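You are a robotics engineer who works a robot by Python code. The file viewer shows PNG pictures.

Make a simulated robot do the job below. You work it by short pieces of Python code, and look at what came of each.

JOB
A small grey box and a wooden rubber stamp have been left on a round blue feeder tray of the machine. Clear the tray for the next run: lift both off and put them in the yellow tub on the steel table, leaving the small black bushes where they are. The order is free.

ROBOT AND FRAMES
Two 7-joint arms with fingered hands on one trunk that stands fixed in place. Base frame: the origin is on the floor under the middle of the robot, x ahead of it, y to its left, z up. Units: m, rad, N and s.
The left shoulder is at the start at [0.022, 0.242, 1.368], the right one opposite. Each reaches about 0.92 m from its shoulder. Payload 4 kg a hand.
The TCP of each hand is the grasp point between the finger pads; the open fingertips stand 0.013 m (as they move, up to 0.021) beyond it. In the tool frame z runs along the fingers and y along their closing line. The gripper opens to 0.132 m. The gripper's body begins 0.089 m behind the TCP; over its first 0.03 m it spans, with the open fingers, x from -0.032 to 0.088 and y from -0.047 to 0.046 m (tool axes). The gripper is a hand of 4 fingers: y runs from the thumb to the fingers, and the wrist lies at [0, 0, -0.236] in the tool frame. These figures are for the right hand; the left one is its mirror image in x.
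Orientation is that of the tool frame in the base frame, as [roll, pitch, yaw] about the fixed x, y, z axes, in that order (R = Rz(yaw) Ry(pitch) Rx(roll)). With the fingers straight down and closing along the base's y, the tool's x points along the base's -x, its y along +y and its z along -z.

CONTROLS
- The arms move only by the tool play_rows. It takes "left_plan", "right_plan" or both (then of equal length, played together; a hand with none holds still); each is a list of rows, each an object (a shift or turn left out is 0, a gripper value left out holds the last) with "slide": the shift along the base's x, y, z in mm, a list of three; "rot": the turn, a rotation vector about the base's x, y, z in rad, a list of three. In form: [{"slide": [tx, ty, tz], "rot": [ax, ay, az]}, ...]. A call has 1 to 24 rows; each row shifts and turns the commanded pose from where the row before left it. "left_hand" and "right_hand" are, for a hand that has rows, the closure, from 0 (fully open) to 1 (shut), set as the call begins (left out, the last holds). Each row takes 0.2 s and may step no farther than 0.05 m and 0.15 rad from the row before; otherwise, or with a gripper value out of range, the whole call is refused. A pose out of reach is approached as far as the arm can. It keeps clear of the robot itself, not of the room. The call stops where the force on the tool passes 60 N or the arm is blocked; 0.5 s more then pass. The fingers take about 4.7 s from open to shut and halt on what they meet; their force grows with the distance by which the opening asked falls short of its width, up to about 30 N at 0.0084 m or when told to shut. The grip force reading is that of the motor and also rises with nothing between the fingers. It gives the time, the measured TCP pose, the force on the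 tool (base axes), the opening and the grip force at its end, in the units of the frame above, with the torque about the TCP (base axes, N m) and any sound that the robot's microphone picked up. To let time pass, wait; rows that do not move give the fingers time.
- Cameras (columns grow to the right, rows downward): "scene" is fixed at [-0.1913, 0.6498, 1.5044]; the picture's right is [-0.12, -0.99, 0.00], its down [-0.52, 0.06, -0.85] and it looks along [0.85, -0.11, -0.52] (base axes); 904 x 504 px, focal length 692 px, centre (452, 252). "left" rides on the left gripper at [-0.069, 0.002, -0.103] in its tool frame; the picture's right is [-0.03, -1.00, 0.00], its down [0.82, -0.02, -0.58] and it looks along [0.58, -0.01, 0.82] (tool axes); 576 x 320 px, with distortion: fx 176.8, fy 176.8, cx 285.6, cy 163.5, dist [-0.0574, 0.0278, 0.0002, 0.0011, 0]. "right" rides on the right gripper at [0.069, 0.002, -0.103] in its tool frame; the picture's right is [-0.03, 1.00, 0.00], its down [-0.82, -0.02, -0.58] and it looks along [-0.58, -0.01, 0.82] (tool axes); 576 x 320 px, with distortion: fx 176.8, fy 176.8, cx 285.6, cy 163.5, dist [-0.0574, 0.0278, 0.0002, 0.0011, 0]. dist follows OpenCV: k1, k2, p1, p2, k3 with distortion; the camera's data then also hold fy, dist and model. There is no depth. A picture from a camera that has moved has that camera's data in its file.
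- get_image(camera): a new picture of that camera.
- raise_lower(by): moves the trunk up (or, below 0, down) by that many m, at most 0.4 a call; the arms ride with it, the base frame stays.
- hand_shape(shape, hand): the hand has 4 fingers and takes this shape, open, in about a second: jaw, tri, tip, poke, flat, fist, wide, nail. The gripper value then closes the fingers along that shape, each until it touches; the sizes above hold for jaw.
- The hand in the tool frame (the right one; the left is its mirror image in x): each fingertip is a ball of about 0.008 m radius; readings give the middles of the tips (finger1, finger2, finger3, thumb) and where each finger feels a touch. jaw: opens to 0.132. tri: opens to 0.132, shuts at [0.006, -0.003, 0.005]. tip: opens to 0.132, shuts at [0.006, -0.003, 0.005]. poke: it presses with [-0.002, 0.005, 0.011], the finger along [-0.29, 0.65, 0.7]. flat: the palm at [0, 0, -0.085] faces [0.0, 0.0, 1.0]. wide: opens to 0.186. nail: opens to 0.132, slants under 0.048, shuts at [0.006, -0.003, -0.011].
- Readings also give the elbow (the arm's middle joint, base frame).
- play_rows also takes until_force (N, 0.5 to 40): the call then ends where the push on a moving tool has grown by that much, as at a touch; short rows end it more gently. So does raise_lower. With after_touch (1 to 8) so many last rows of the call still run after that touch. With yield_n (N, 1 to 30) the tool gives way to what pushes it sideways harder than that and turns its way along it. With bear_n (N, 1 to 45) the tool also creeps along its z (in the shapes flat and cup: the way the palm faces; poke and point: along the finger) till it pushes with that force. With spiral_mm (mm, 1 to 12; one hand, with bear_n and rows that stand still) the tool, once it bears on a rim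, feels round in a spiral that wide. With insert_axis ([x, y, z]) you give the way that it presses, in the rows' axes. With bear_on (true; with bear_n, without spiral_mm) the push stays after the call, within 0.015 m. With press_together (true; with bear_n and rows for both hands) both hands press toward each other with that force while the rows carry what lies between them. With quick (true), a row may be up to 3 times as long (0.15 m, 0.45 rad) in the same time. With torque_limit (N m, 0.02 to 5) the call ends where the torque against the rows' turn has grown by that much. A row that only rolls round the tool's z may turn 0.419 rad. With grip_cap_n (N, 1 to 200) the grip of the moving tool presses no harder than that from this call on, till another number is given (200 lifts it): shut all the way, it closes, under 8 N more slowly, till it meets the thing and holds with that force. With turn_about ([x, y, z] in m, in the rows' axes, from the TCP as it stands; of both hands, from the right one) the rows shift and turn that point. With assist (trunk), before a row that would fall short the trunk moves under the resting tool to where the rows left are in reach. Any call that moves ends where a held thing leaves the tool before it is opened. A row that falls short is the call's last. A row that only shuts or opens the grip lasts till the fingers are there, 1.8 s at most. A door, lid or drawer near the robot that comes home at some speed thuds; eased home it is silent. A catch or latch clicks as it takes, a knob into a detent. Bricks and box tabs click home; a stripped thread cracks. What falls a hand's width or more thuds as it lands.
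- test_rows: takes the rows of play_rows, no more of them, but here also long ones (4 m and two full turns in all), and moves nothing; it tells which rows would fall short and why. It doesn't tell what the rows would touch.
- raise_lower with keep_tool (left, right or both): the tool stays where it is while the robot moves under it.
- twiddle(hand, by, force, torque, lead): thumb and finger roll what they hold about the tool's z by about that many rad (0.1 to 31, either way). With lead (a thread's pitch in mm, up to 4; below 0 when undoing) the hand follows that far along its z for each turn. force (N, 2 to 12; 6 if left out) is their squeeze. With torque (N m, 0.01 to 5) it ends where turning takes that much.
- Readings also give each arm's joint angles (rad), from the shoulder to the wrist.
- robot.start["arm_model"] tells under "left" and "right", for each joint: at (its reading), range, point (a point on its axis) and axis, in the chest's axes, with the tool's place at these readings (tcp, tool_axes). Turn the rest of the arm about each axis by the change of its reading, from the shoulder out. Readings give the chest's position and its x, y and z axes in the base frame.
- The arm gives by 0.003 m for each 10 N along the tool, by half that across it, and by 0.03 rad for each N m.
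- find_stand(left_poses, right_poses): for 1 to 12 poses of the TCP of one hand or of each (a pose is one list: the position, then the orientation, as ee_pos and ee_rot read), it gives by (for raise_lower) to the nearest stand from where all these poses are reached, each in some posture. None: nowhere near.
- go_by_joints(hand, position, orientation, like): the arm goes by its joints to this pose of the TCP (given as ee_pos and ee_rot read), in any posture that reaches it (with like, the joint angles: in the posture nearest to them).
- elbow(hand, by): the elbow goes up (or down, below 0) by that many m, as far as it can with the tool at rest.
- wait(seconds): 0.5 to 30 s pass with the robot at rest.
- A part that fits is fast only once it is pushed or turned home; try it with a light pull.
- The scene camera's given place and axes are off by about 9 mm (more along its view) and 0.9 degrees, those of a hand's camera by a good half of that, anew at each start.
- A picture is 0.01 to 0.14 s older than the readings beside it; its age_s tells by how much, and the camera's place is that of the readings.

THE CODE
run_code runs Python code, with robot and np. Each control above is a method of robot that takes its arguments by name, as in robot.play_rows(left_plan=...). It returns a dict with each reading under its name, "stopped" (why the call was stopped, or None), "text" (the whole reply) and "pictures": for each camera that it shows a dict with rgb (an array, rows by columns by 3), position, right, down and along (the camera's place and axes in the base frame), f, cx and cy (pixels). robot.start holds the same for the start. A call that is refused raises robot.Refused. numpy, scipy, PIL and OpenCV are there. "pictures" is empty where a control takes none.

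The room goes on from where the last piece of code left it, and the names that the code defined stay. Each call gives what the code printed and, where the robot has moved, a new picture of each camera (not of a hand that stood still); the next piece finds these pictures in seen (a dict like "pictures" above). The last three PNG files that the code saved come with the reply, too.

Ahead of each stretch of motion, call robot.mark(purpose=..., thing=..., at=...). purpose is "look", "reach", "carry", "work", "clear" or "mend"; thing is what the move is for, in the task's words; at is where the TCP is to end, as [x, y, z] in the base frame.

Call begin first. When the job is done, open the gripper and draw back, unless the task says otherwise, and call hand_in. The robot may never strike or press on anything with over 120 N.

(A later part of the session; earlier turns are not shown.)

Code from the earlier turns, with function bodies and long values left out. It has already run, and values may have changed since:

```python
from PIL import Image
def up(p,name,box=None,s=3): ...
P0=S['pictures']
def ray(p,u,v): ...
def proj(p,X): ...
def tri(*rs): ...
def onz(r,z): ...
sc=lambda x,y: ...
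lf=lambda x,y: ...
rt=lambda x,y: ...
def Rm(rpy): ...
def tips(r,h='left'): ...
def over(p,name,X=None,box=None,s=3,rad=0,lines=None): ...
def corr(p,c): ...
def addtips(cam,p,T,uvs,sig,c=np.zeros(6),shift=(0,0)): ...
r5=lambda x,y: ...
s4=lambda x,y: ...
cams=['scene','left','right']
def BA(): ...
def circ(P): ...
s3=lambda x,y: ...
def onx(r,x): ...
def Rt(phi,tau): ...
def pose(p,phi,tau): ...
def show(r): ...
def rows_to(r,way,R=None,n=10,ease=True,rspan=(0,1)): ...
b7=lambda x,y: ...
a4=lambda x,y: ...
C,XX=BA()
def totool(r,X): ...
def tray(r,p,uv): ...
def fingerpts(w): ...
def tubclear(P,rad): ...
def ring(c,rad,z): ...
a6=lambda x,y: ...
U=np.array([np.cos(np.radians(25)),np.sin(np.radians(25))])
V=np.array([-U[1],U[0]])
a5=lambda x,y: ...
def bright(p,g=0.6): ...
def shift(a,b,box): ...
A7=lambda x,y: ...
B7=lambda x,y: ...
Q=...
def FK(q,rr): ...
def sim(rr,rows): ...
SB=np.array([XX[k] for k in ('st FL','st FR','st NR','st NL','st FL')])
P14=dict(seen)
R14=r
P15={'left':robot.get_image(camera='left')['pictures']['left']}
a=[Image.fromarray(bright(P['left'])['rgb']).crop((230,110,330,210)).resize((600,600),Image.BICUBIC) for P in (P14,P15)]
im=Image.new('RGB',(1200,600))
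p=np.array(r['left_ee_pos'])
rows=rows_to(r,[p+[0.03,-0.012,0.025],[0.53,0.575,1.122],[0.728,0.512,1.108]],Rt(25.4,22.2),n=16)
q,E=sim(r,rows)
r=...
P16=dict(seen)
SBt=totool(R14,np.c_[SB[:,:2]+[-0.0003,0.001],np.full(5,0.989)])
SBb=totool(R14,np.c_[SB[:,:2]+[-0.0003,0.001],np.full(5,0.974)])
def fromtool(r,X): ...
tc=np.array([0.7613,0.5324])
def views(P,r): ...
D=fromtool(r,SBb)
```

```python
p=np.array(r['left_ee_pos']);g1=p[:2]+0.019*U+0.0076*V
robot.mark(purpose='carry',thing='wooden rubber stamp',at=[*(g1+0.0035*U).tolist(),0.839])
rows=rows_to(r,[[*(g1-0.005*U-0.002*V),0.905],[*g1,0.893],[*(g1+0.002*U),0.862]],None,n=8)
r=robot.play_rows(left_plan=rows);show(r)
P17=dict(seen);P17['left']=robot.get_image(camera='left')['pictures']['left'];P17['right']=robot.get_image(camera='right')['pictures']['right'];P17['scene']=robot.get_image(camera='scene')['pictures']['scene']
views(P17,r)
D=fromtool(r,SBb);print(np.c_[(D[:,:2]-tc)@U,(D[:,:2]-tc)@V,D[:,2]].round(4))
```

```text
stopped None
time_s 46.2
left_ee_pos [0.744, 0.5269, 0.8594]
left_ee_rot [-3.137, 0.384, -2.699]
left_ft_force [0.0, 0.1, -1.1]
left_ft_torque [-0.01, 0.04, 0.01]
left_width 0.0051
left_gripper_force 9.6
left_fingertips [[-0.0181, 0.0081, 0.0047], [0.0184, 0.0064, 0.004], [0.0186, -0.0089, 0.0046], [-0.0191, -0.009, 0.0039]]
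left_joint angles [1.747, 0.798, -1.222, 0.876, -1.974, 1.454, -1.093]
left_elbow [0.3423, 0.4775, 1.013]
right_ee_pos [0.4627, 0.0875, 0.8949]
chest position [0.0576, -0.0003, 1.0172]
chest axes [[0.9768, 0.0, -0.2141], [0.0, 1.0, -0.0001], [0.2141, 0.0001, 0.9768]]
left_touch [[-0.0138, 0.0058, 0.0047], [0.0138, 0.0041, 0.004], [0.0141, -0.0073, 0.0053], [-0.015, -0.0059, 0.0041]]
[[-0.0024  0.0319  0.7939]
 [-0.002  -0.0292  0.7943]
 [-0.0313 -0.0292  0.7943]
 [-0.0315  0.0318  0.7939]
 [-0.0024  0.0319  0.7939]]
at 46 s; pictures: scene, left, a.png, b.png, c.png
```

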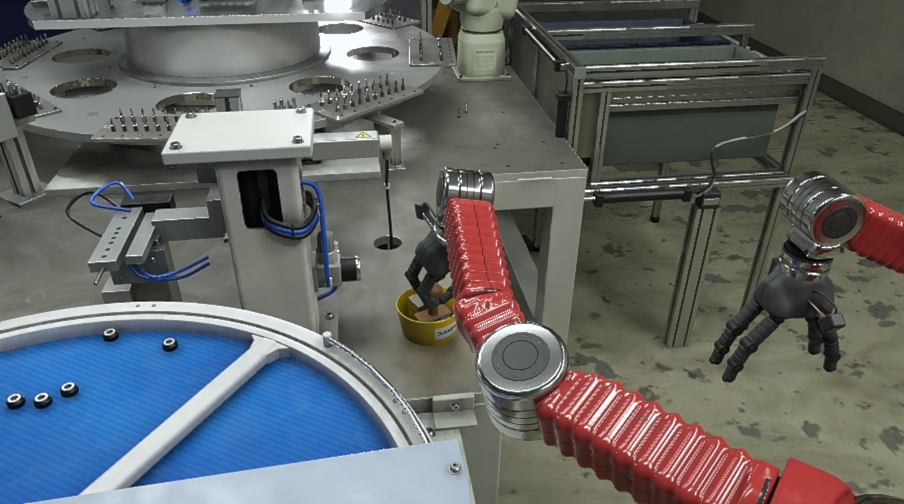

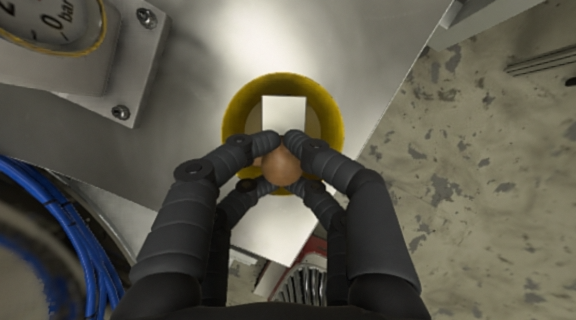

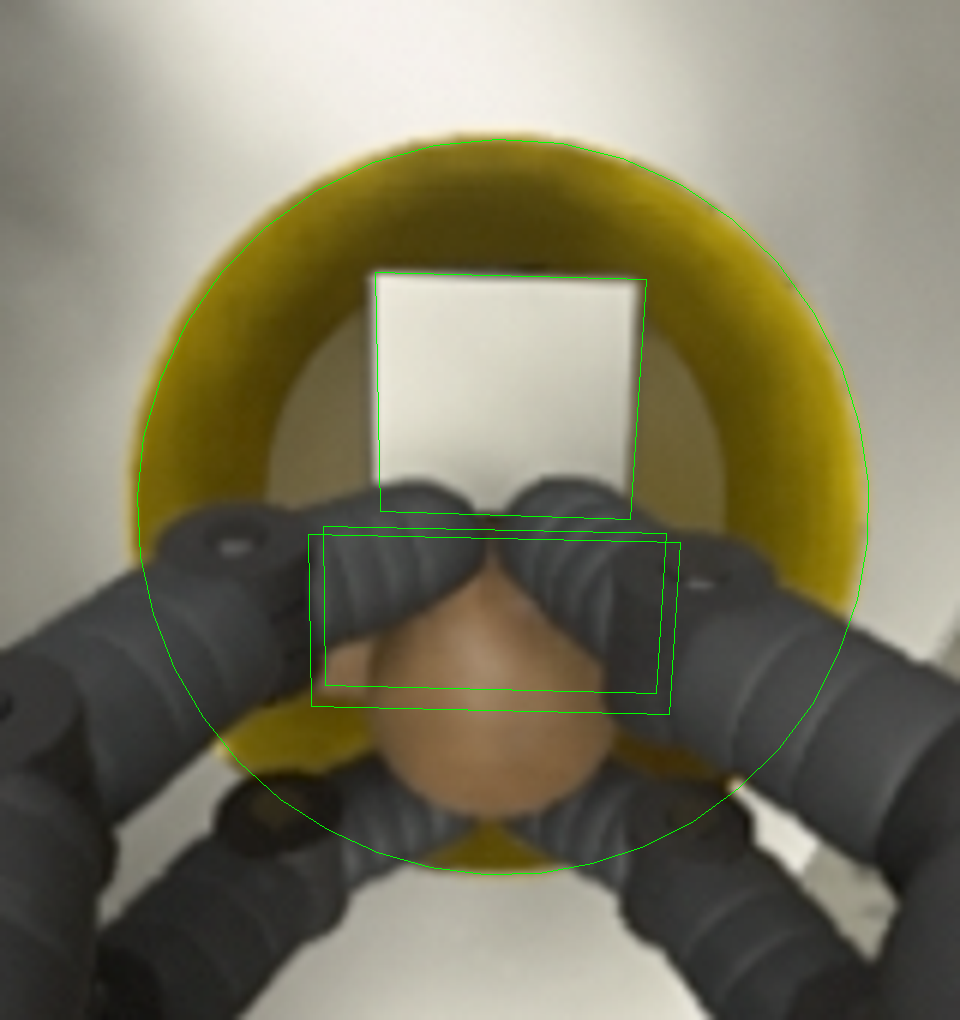

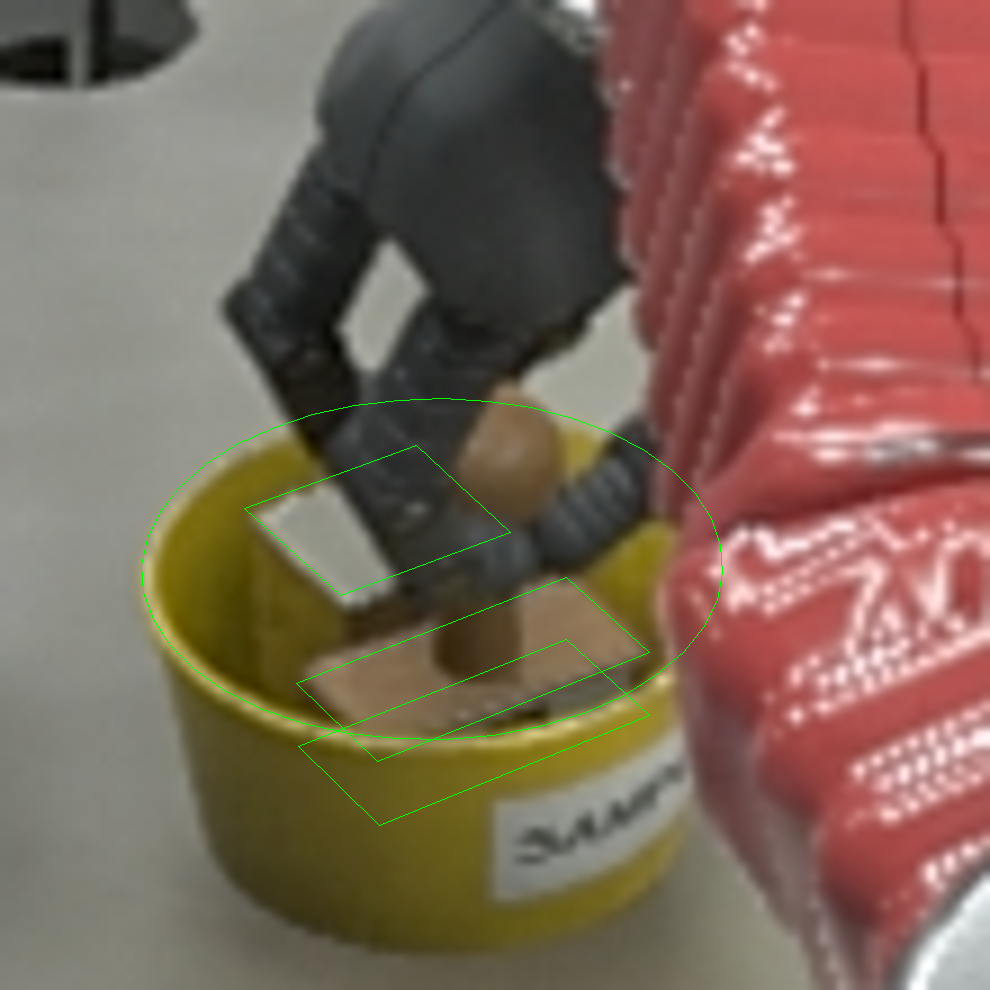

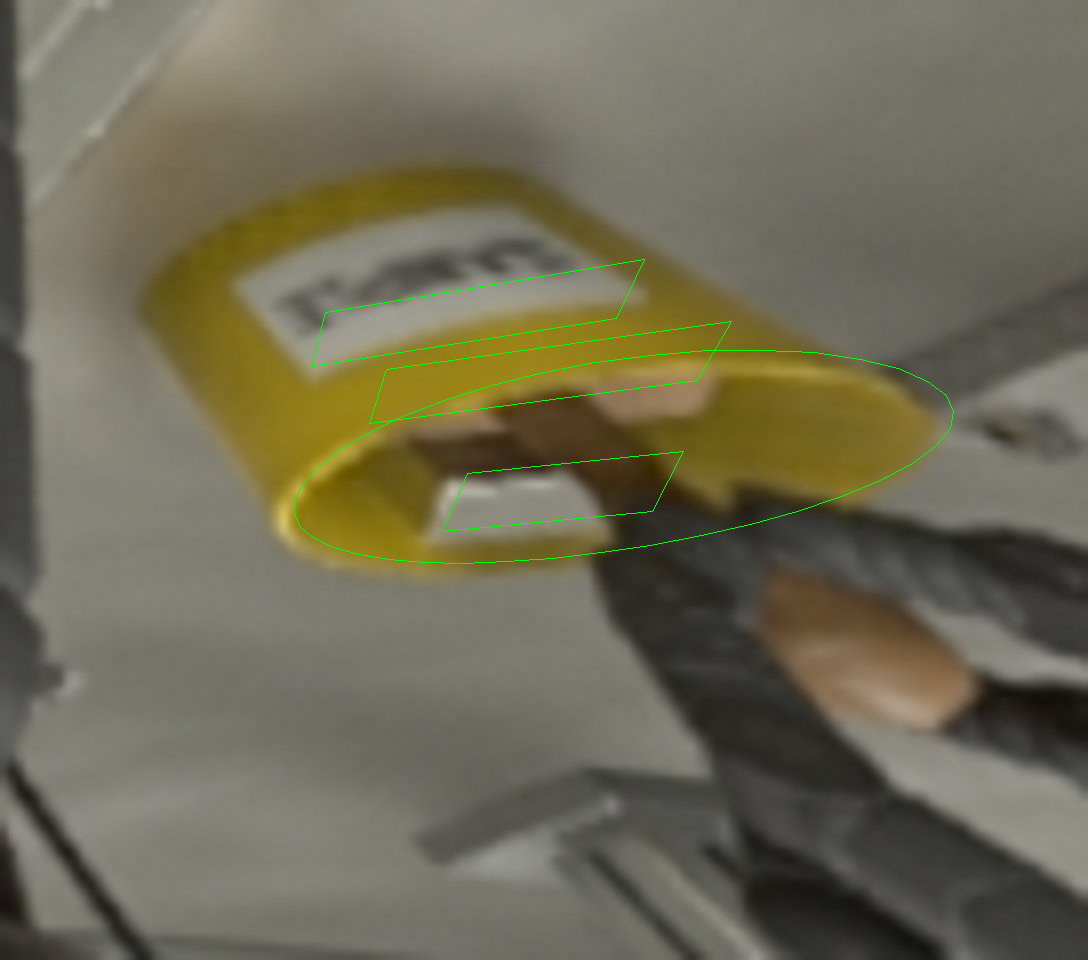

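```python
r=robot.play_rows(left_plan=[{'slide':[0.5,0.2,-4]}]*3+[{'slide':[0,0,-2.5]}]*2+[{'slide':[0,0,-2]}]*4,until_force=2.5);show(r)
D=fromtool(r,SBb);print(np.c_[(D[:,:2]-tc)@U,(D[:,:2]-tc)@V,D[:,2]].round(4))
```

```text
stopped stopped in row 9 (left hand): the force on the tool changed by as much as was asked; the commanded pose now lies on the row's line, as far along as the tool got
time_s 49.0
left_ee_pos [0.7463, 0.5281, 0.8352]
left_ee_rot [-3.136, 0.384, -2.702]
left_ft_force [0.3, 0.6, 0.5]
left_ft_torque [-0.02, 0.02, 0.0]
left_width 0.0049
left_gripper_force 10.3
left_fingertips [[-0.0181, 0.0081, 0.0047], [0.0184, 0.0064, 0.004], [0.0186, -0.0089, 0.0046], [-0.0191, -0.009, 0.0039]]
left_joint angles [1.707, 0.803, -1.225, 0.88, -1.972, 1.414, -1.087]
left_elbow [0.3433, 0.4743, 1.0038]
right_ee_pos [0.4626, 0.0875, 0.8948]
chest position [0.0575, -0.0003, 1.0172]
chest axes [[0.9768, 0.0, -0.2139], [0.0, 1.0, -0.0001], [0.2139, 0.0001, 0.9768]]
left_touch [[-0.0144, 0.0065, 0.004], [0.0138, 0.0041, 0.0038], [0.0141, -0.0061, 0.0045], [-0.015, -0.0057, 0.0031]]
[[ 3.000e-04  3.190e-02  7.696e-01]
 [ 4.000e-04 -2.920e-02  7.701e-01]
 [-2.890e-02 -2.910e-02  7.702e-01]
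 [-2.880e-02  3.190e-02  7.697e-01]
 [ 3.000e-04  3.190e-02  7.696e-01]]
at 49 s; pictures: scene, left
```

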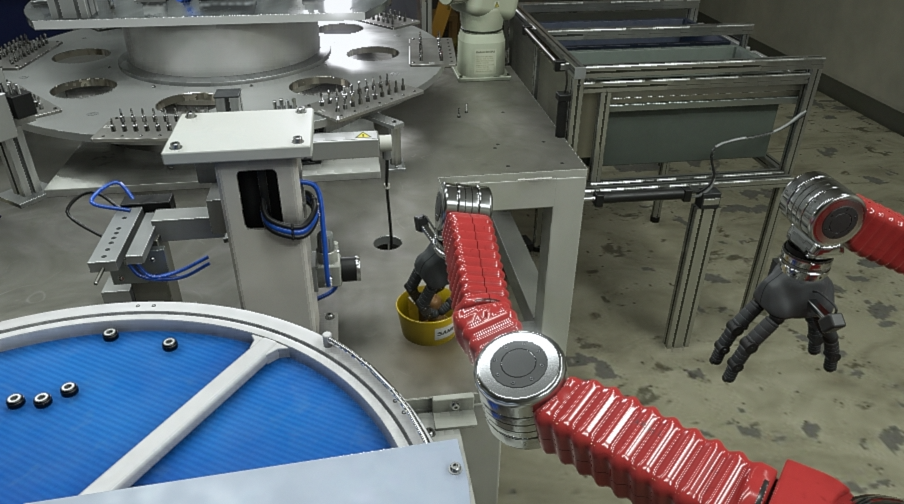

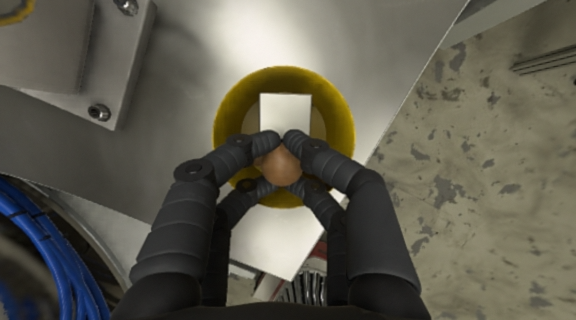

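```python
robot.mark(purpose='clear',thing='wooden rubber stamp',at=[0.72,0.46,0.95])
r=robot.play_rows(left_plan=[{'slide':[0,0,0]}],left_hand=0.85);show(r)
```

```text
stopped None
time_s 50.1
left_ee_pos [0.7464, 0.528, 0.8352]
left_ee_rot [-3.136, 0.384, -2.701]
left_ft_force [0.6, 0.4, 0.6]
left_ft_torque [0.0, 0.01, -0.01]
left_width 0.0216
left_gripper_force 0.0
left_fingertips [[-0.0176, 0.0193, 0.0045], [0.0172, 0.0189, 0.0048], [0.0181, -0.0192, 0.0045], [-0.018, -0.0175, 0.0055]]
left_joint angles [1.707, 0.803, -1.225, 0.88, -1.972, 1.414, -1.087]
left_elbow [0.3433, 0.4743, 1.0038]
right_ee_pos [0.4626, 0.0875, 0.8949]
chest position [0.0575, -0.0003, 1.0172]
chest axes [[0.9769, 0.0, -0.2139], [0.0, 1.0, -0.0001], [0.2139, 0.0001, 0.9769]]
at 50 s; pictures: scene, left
```

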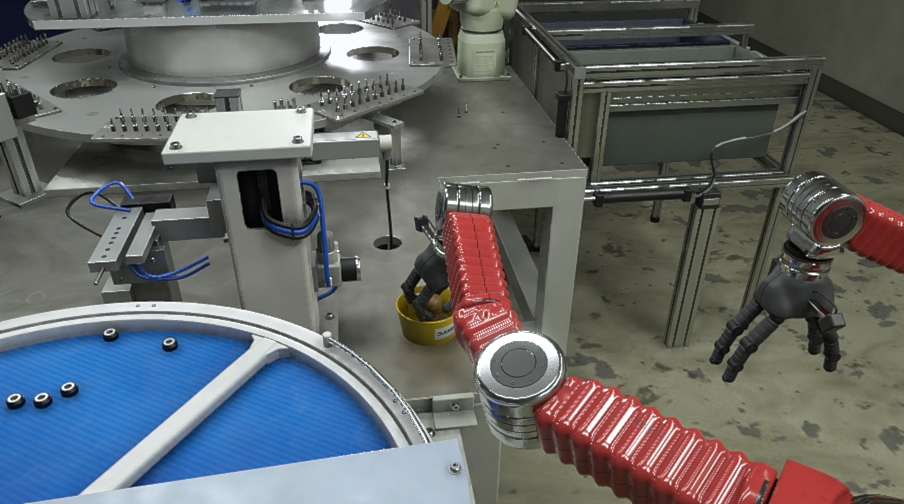

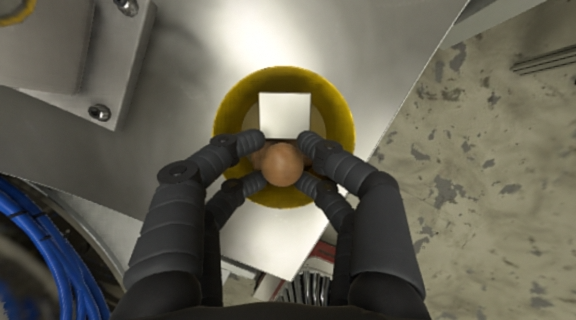

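```python
robot.mark(purpose='clear',thing='wooden rubber stamp',at=[0.73,0.42,0.97])
r=robot.play_rows(left_plan=[{'slide':[-0.1*z*U[0],-0.1*z*U[1],z]} for z in (6,11,13)]);print(r['stopped'],r.get('left_touch'))
p=np.array(r['left_ee_pos'])
rows=rows_to(r,[p+[-0.004,-0.006,0.035],[0.73,0.42,0.97]],None,n=19)
q,E=sim(r,rows);print(E[:,1].max(),E[-1]);t=robot.test_rows(left_plan=rows)
if 'every row' in t['text'] and E[:,1].max()<0.495 and not r.get('left_touch'):
    r=robot.play_rows(left_plan=rows,left_hand=0.0);show(r)
f={c:robot.get_image(camera=c)['pictures'][c] for c in cams}
over(f['scene'],'a.png',None,(380,255,490,355),9)
over(bright(f['right'],0.8),'c.png',None,(440,200,576,320),7)
print([shift(P0['scene'],f['scene'],b) for b in [(100,325,122,345),(160,335,182,355),(5,380,82,412),(402,324,450,348)]])
```

```text
None None
0.476 [0.357 0.454 1.06 ]
stopped None
time_s 55.1
left_ee_pos [0.729, 0.4191, 0.9719]
left_ee_rot [-3.136, 0.385, -2.701]
left_ft_force [0.5, 0.0, 0.4]
left_ft_torque [0.02, 0.0, -0.01]
left_width 0.1318
left_gripper_force 0.0
left_fingertips [[-0.0178, 0.0738, 0.0058], [0.0179, 0.073, 0.0061], [0.0183, -0.0737, 0.0056], [-0.0181, -0.0739, 0.0056]]
left_joint angles [1.908, 0.723, -1.213, 1.077, -1.969, 1.712, -0.864]
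left_elbow [0.3547, 0.456, 1.0627]
right_ee_pos [0.4626, 0.0874, 0.8949]
chest position [0.0574, -0.0004, 1.0172]
chest axes [[0.9769, 0.0, -0.2139], [0.0, 1.0, 0.0], [0.2139, 0.0, 0.9769]]
[(0.0, 0.0, 0.991), (0.0, 0.0, 0.998), (0.0, 0.0, 0.998), (0.7, 0.0, 0.973)]
at 55 s; pictures: scene, left, a.png, c.png
```

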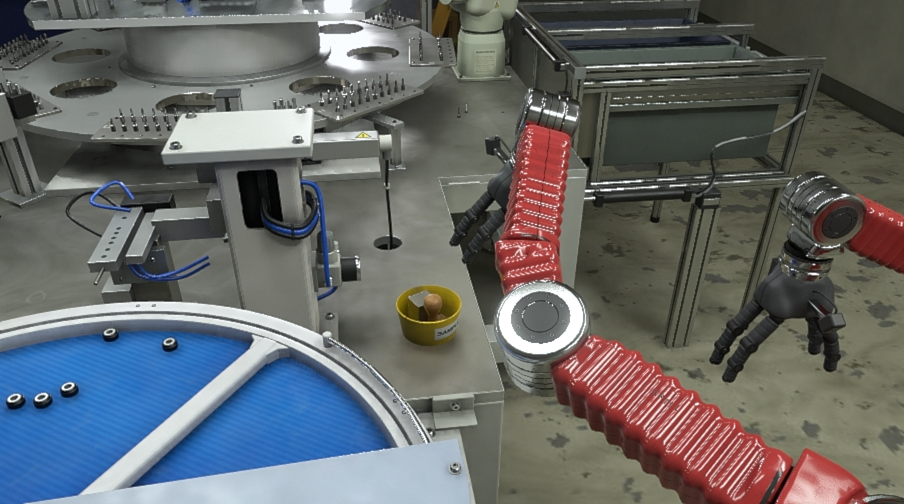

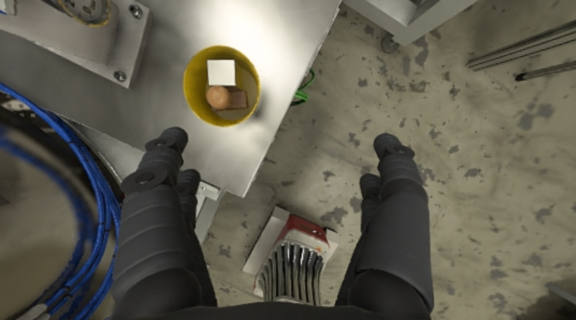

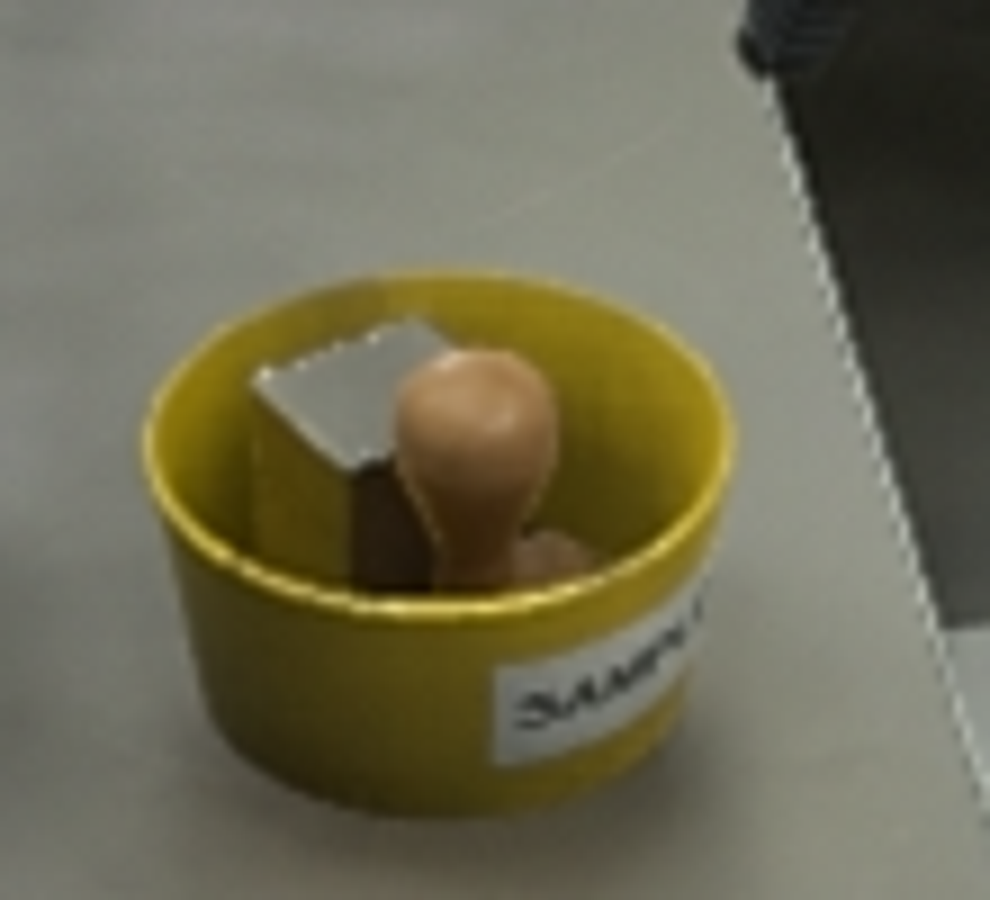

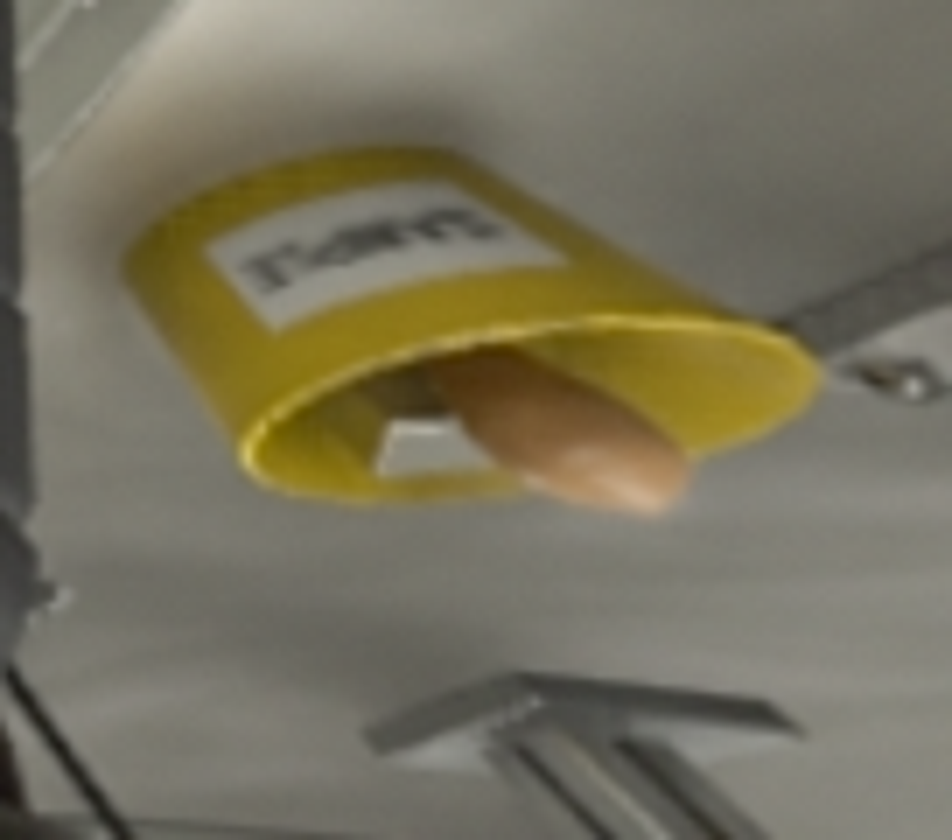

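Request:
hand_in()

```text
Handed in.
```

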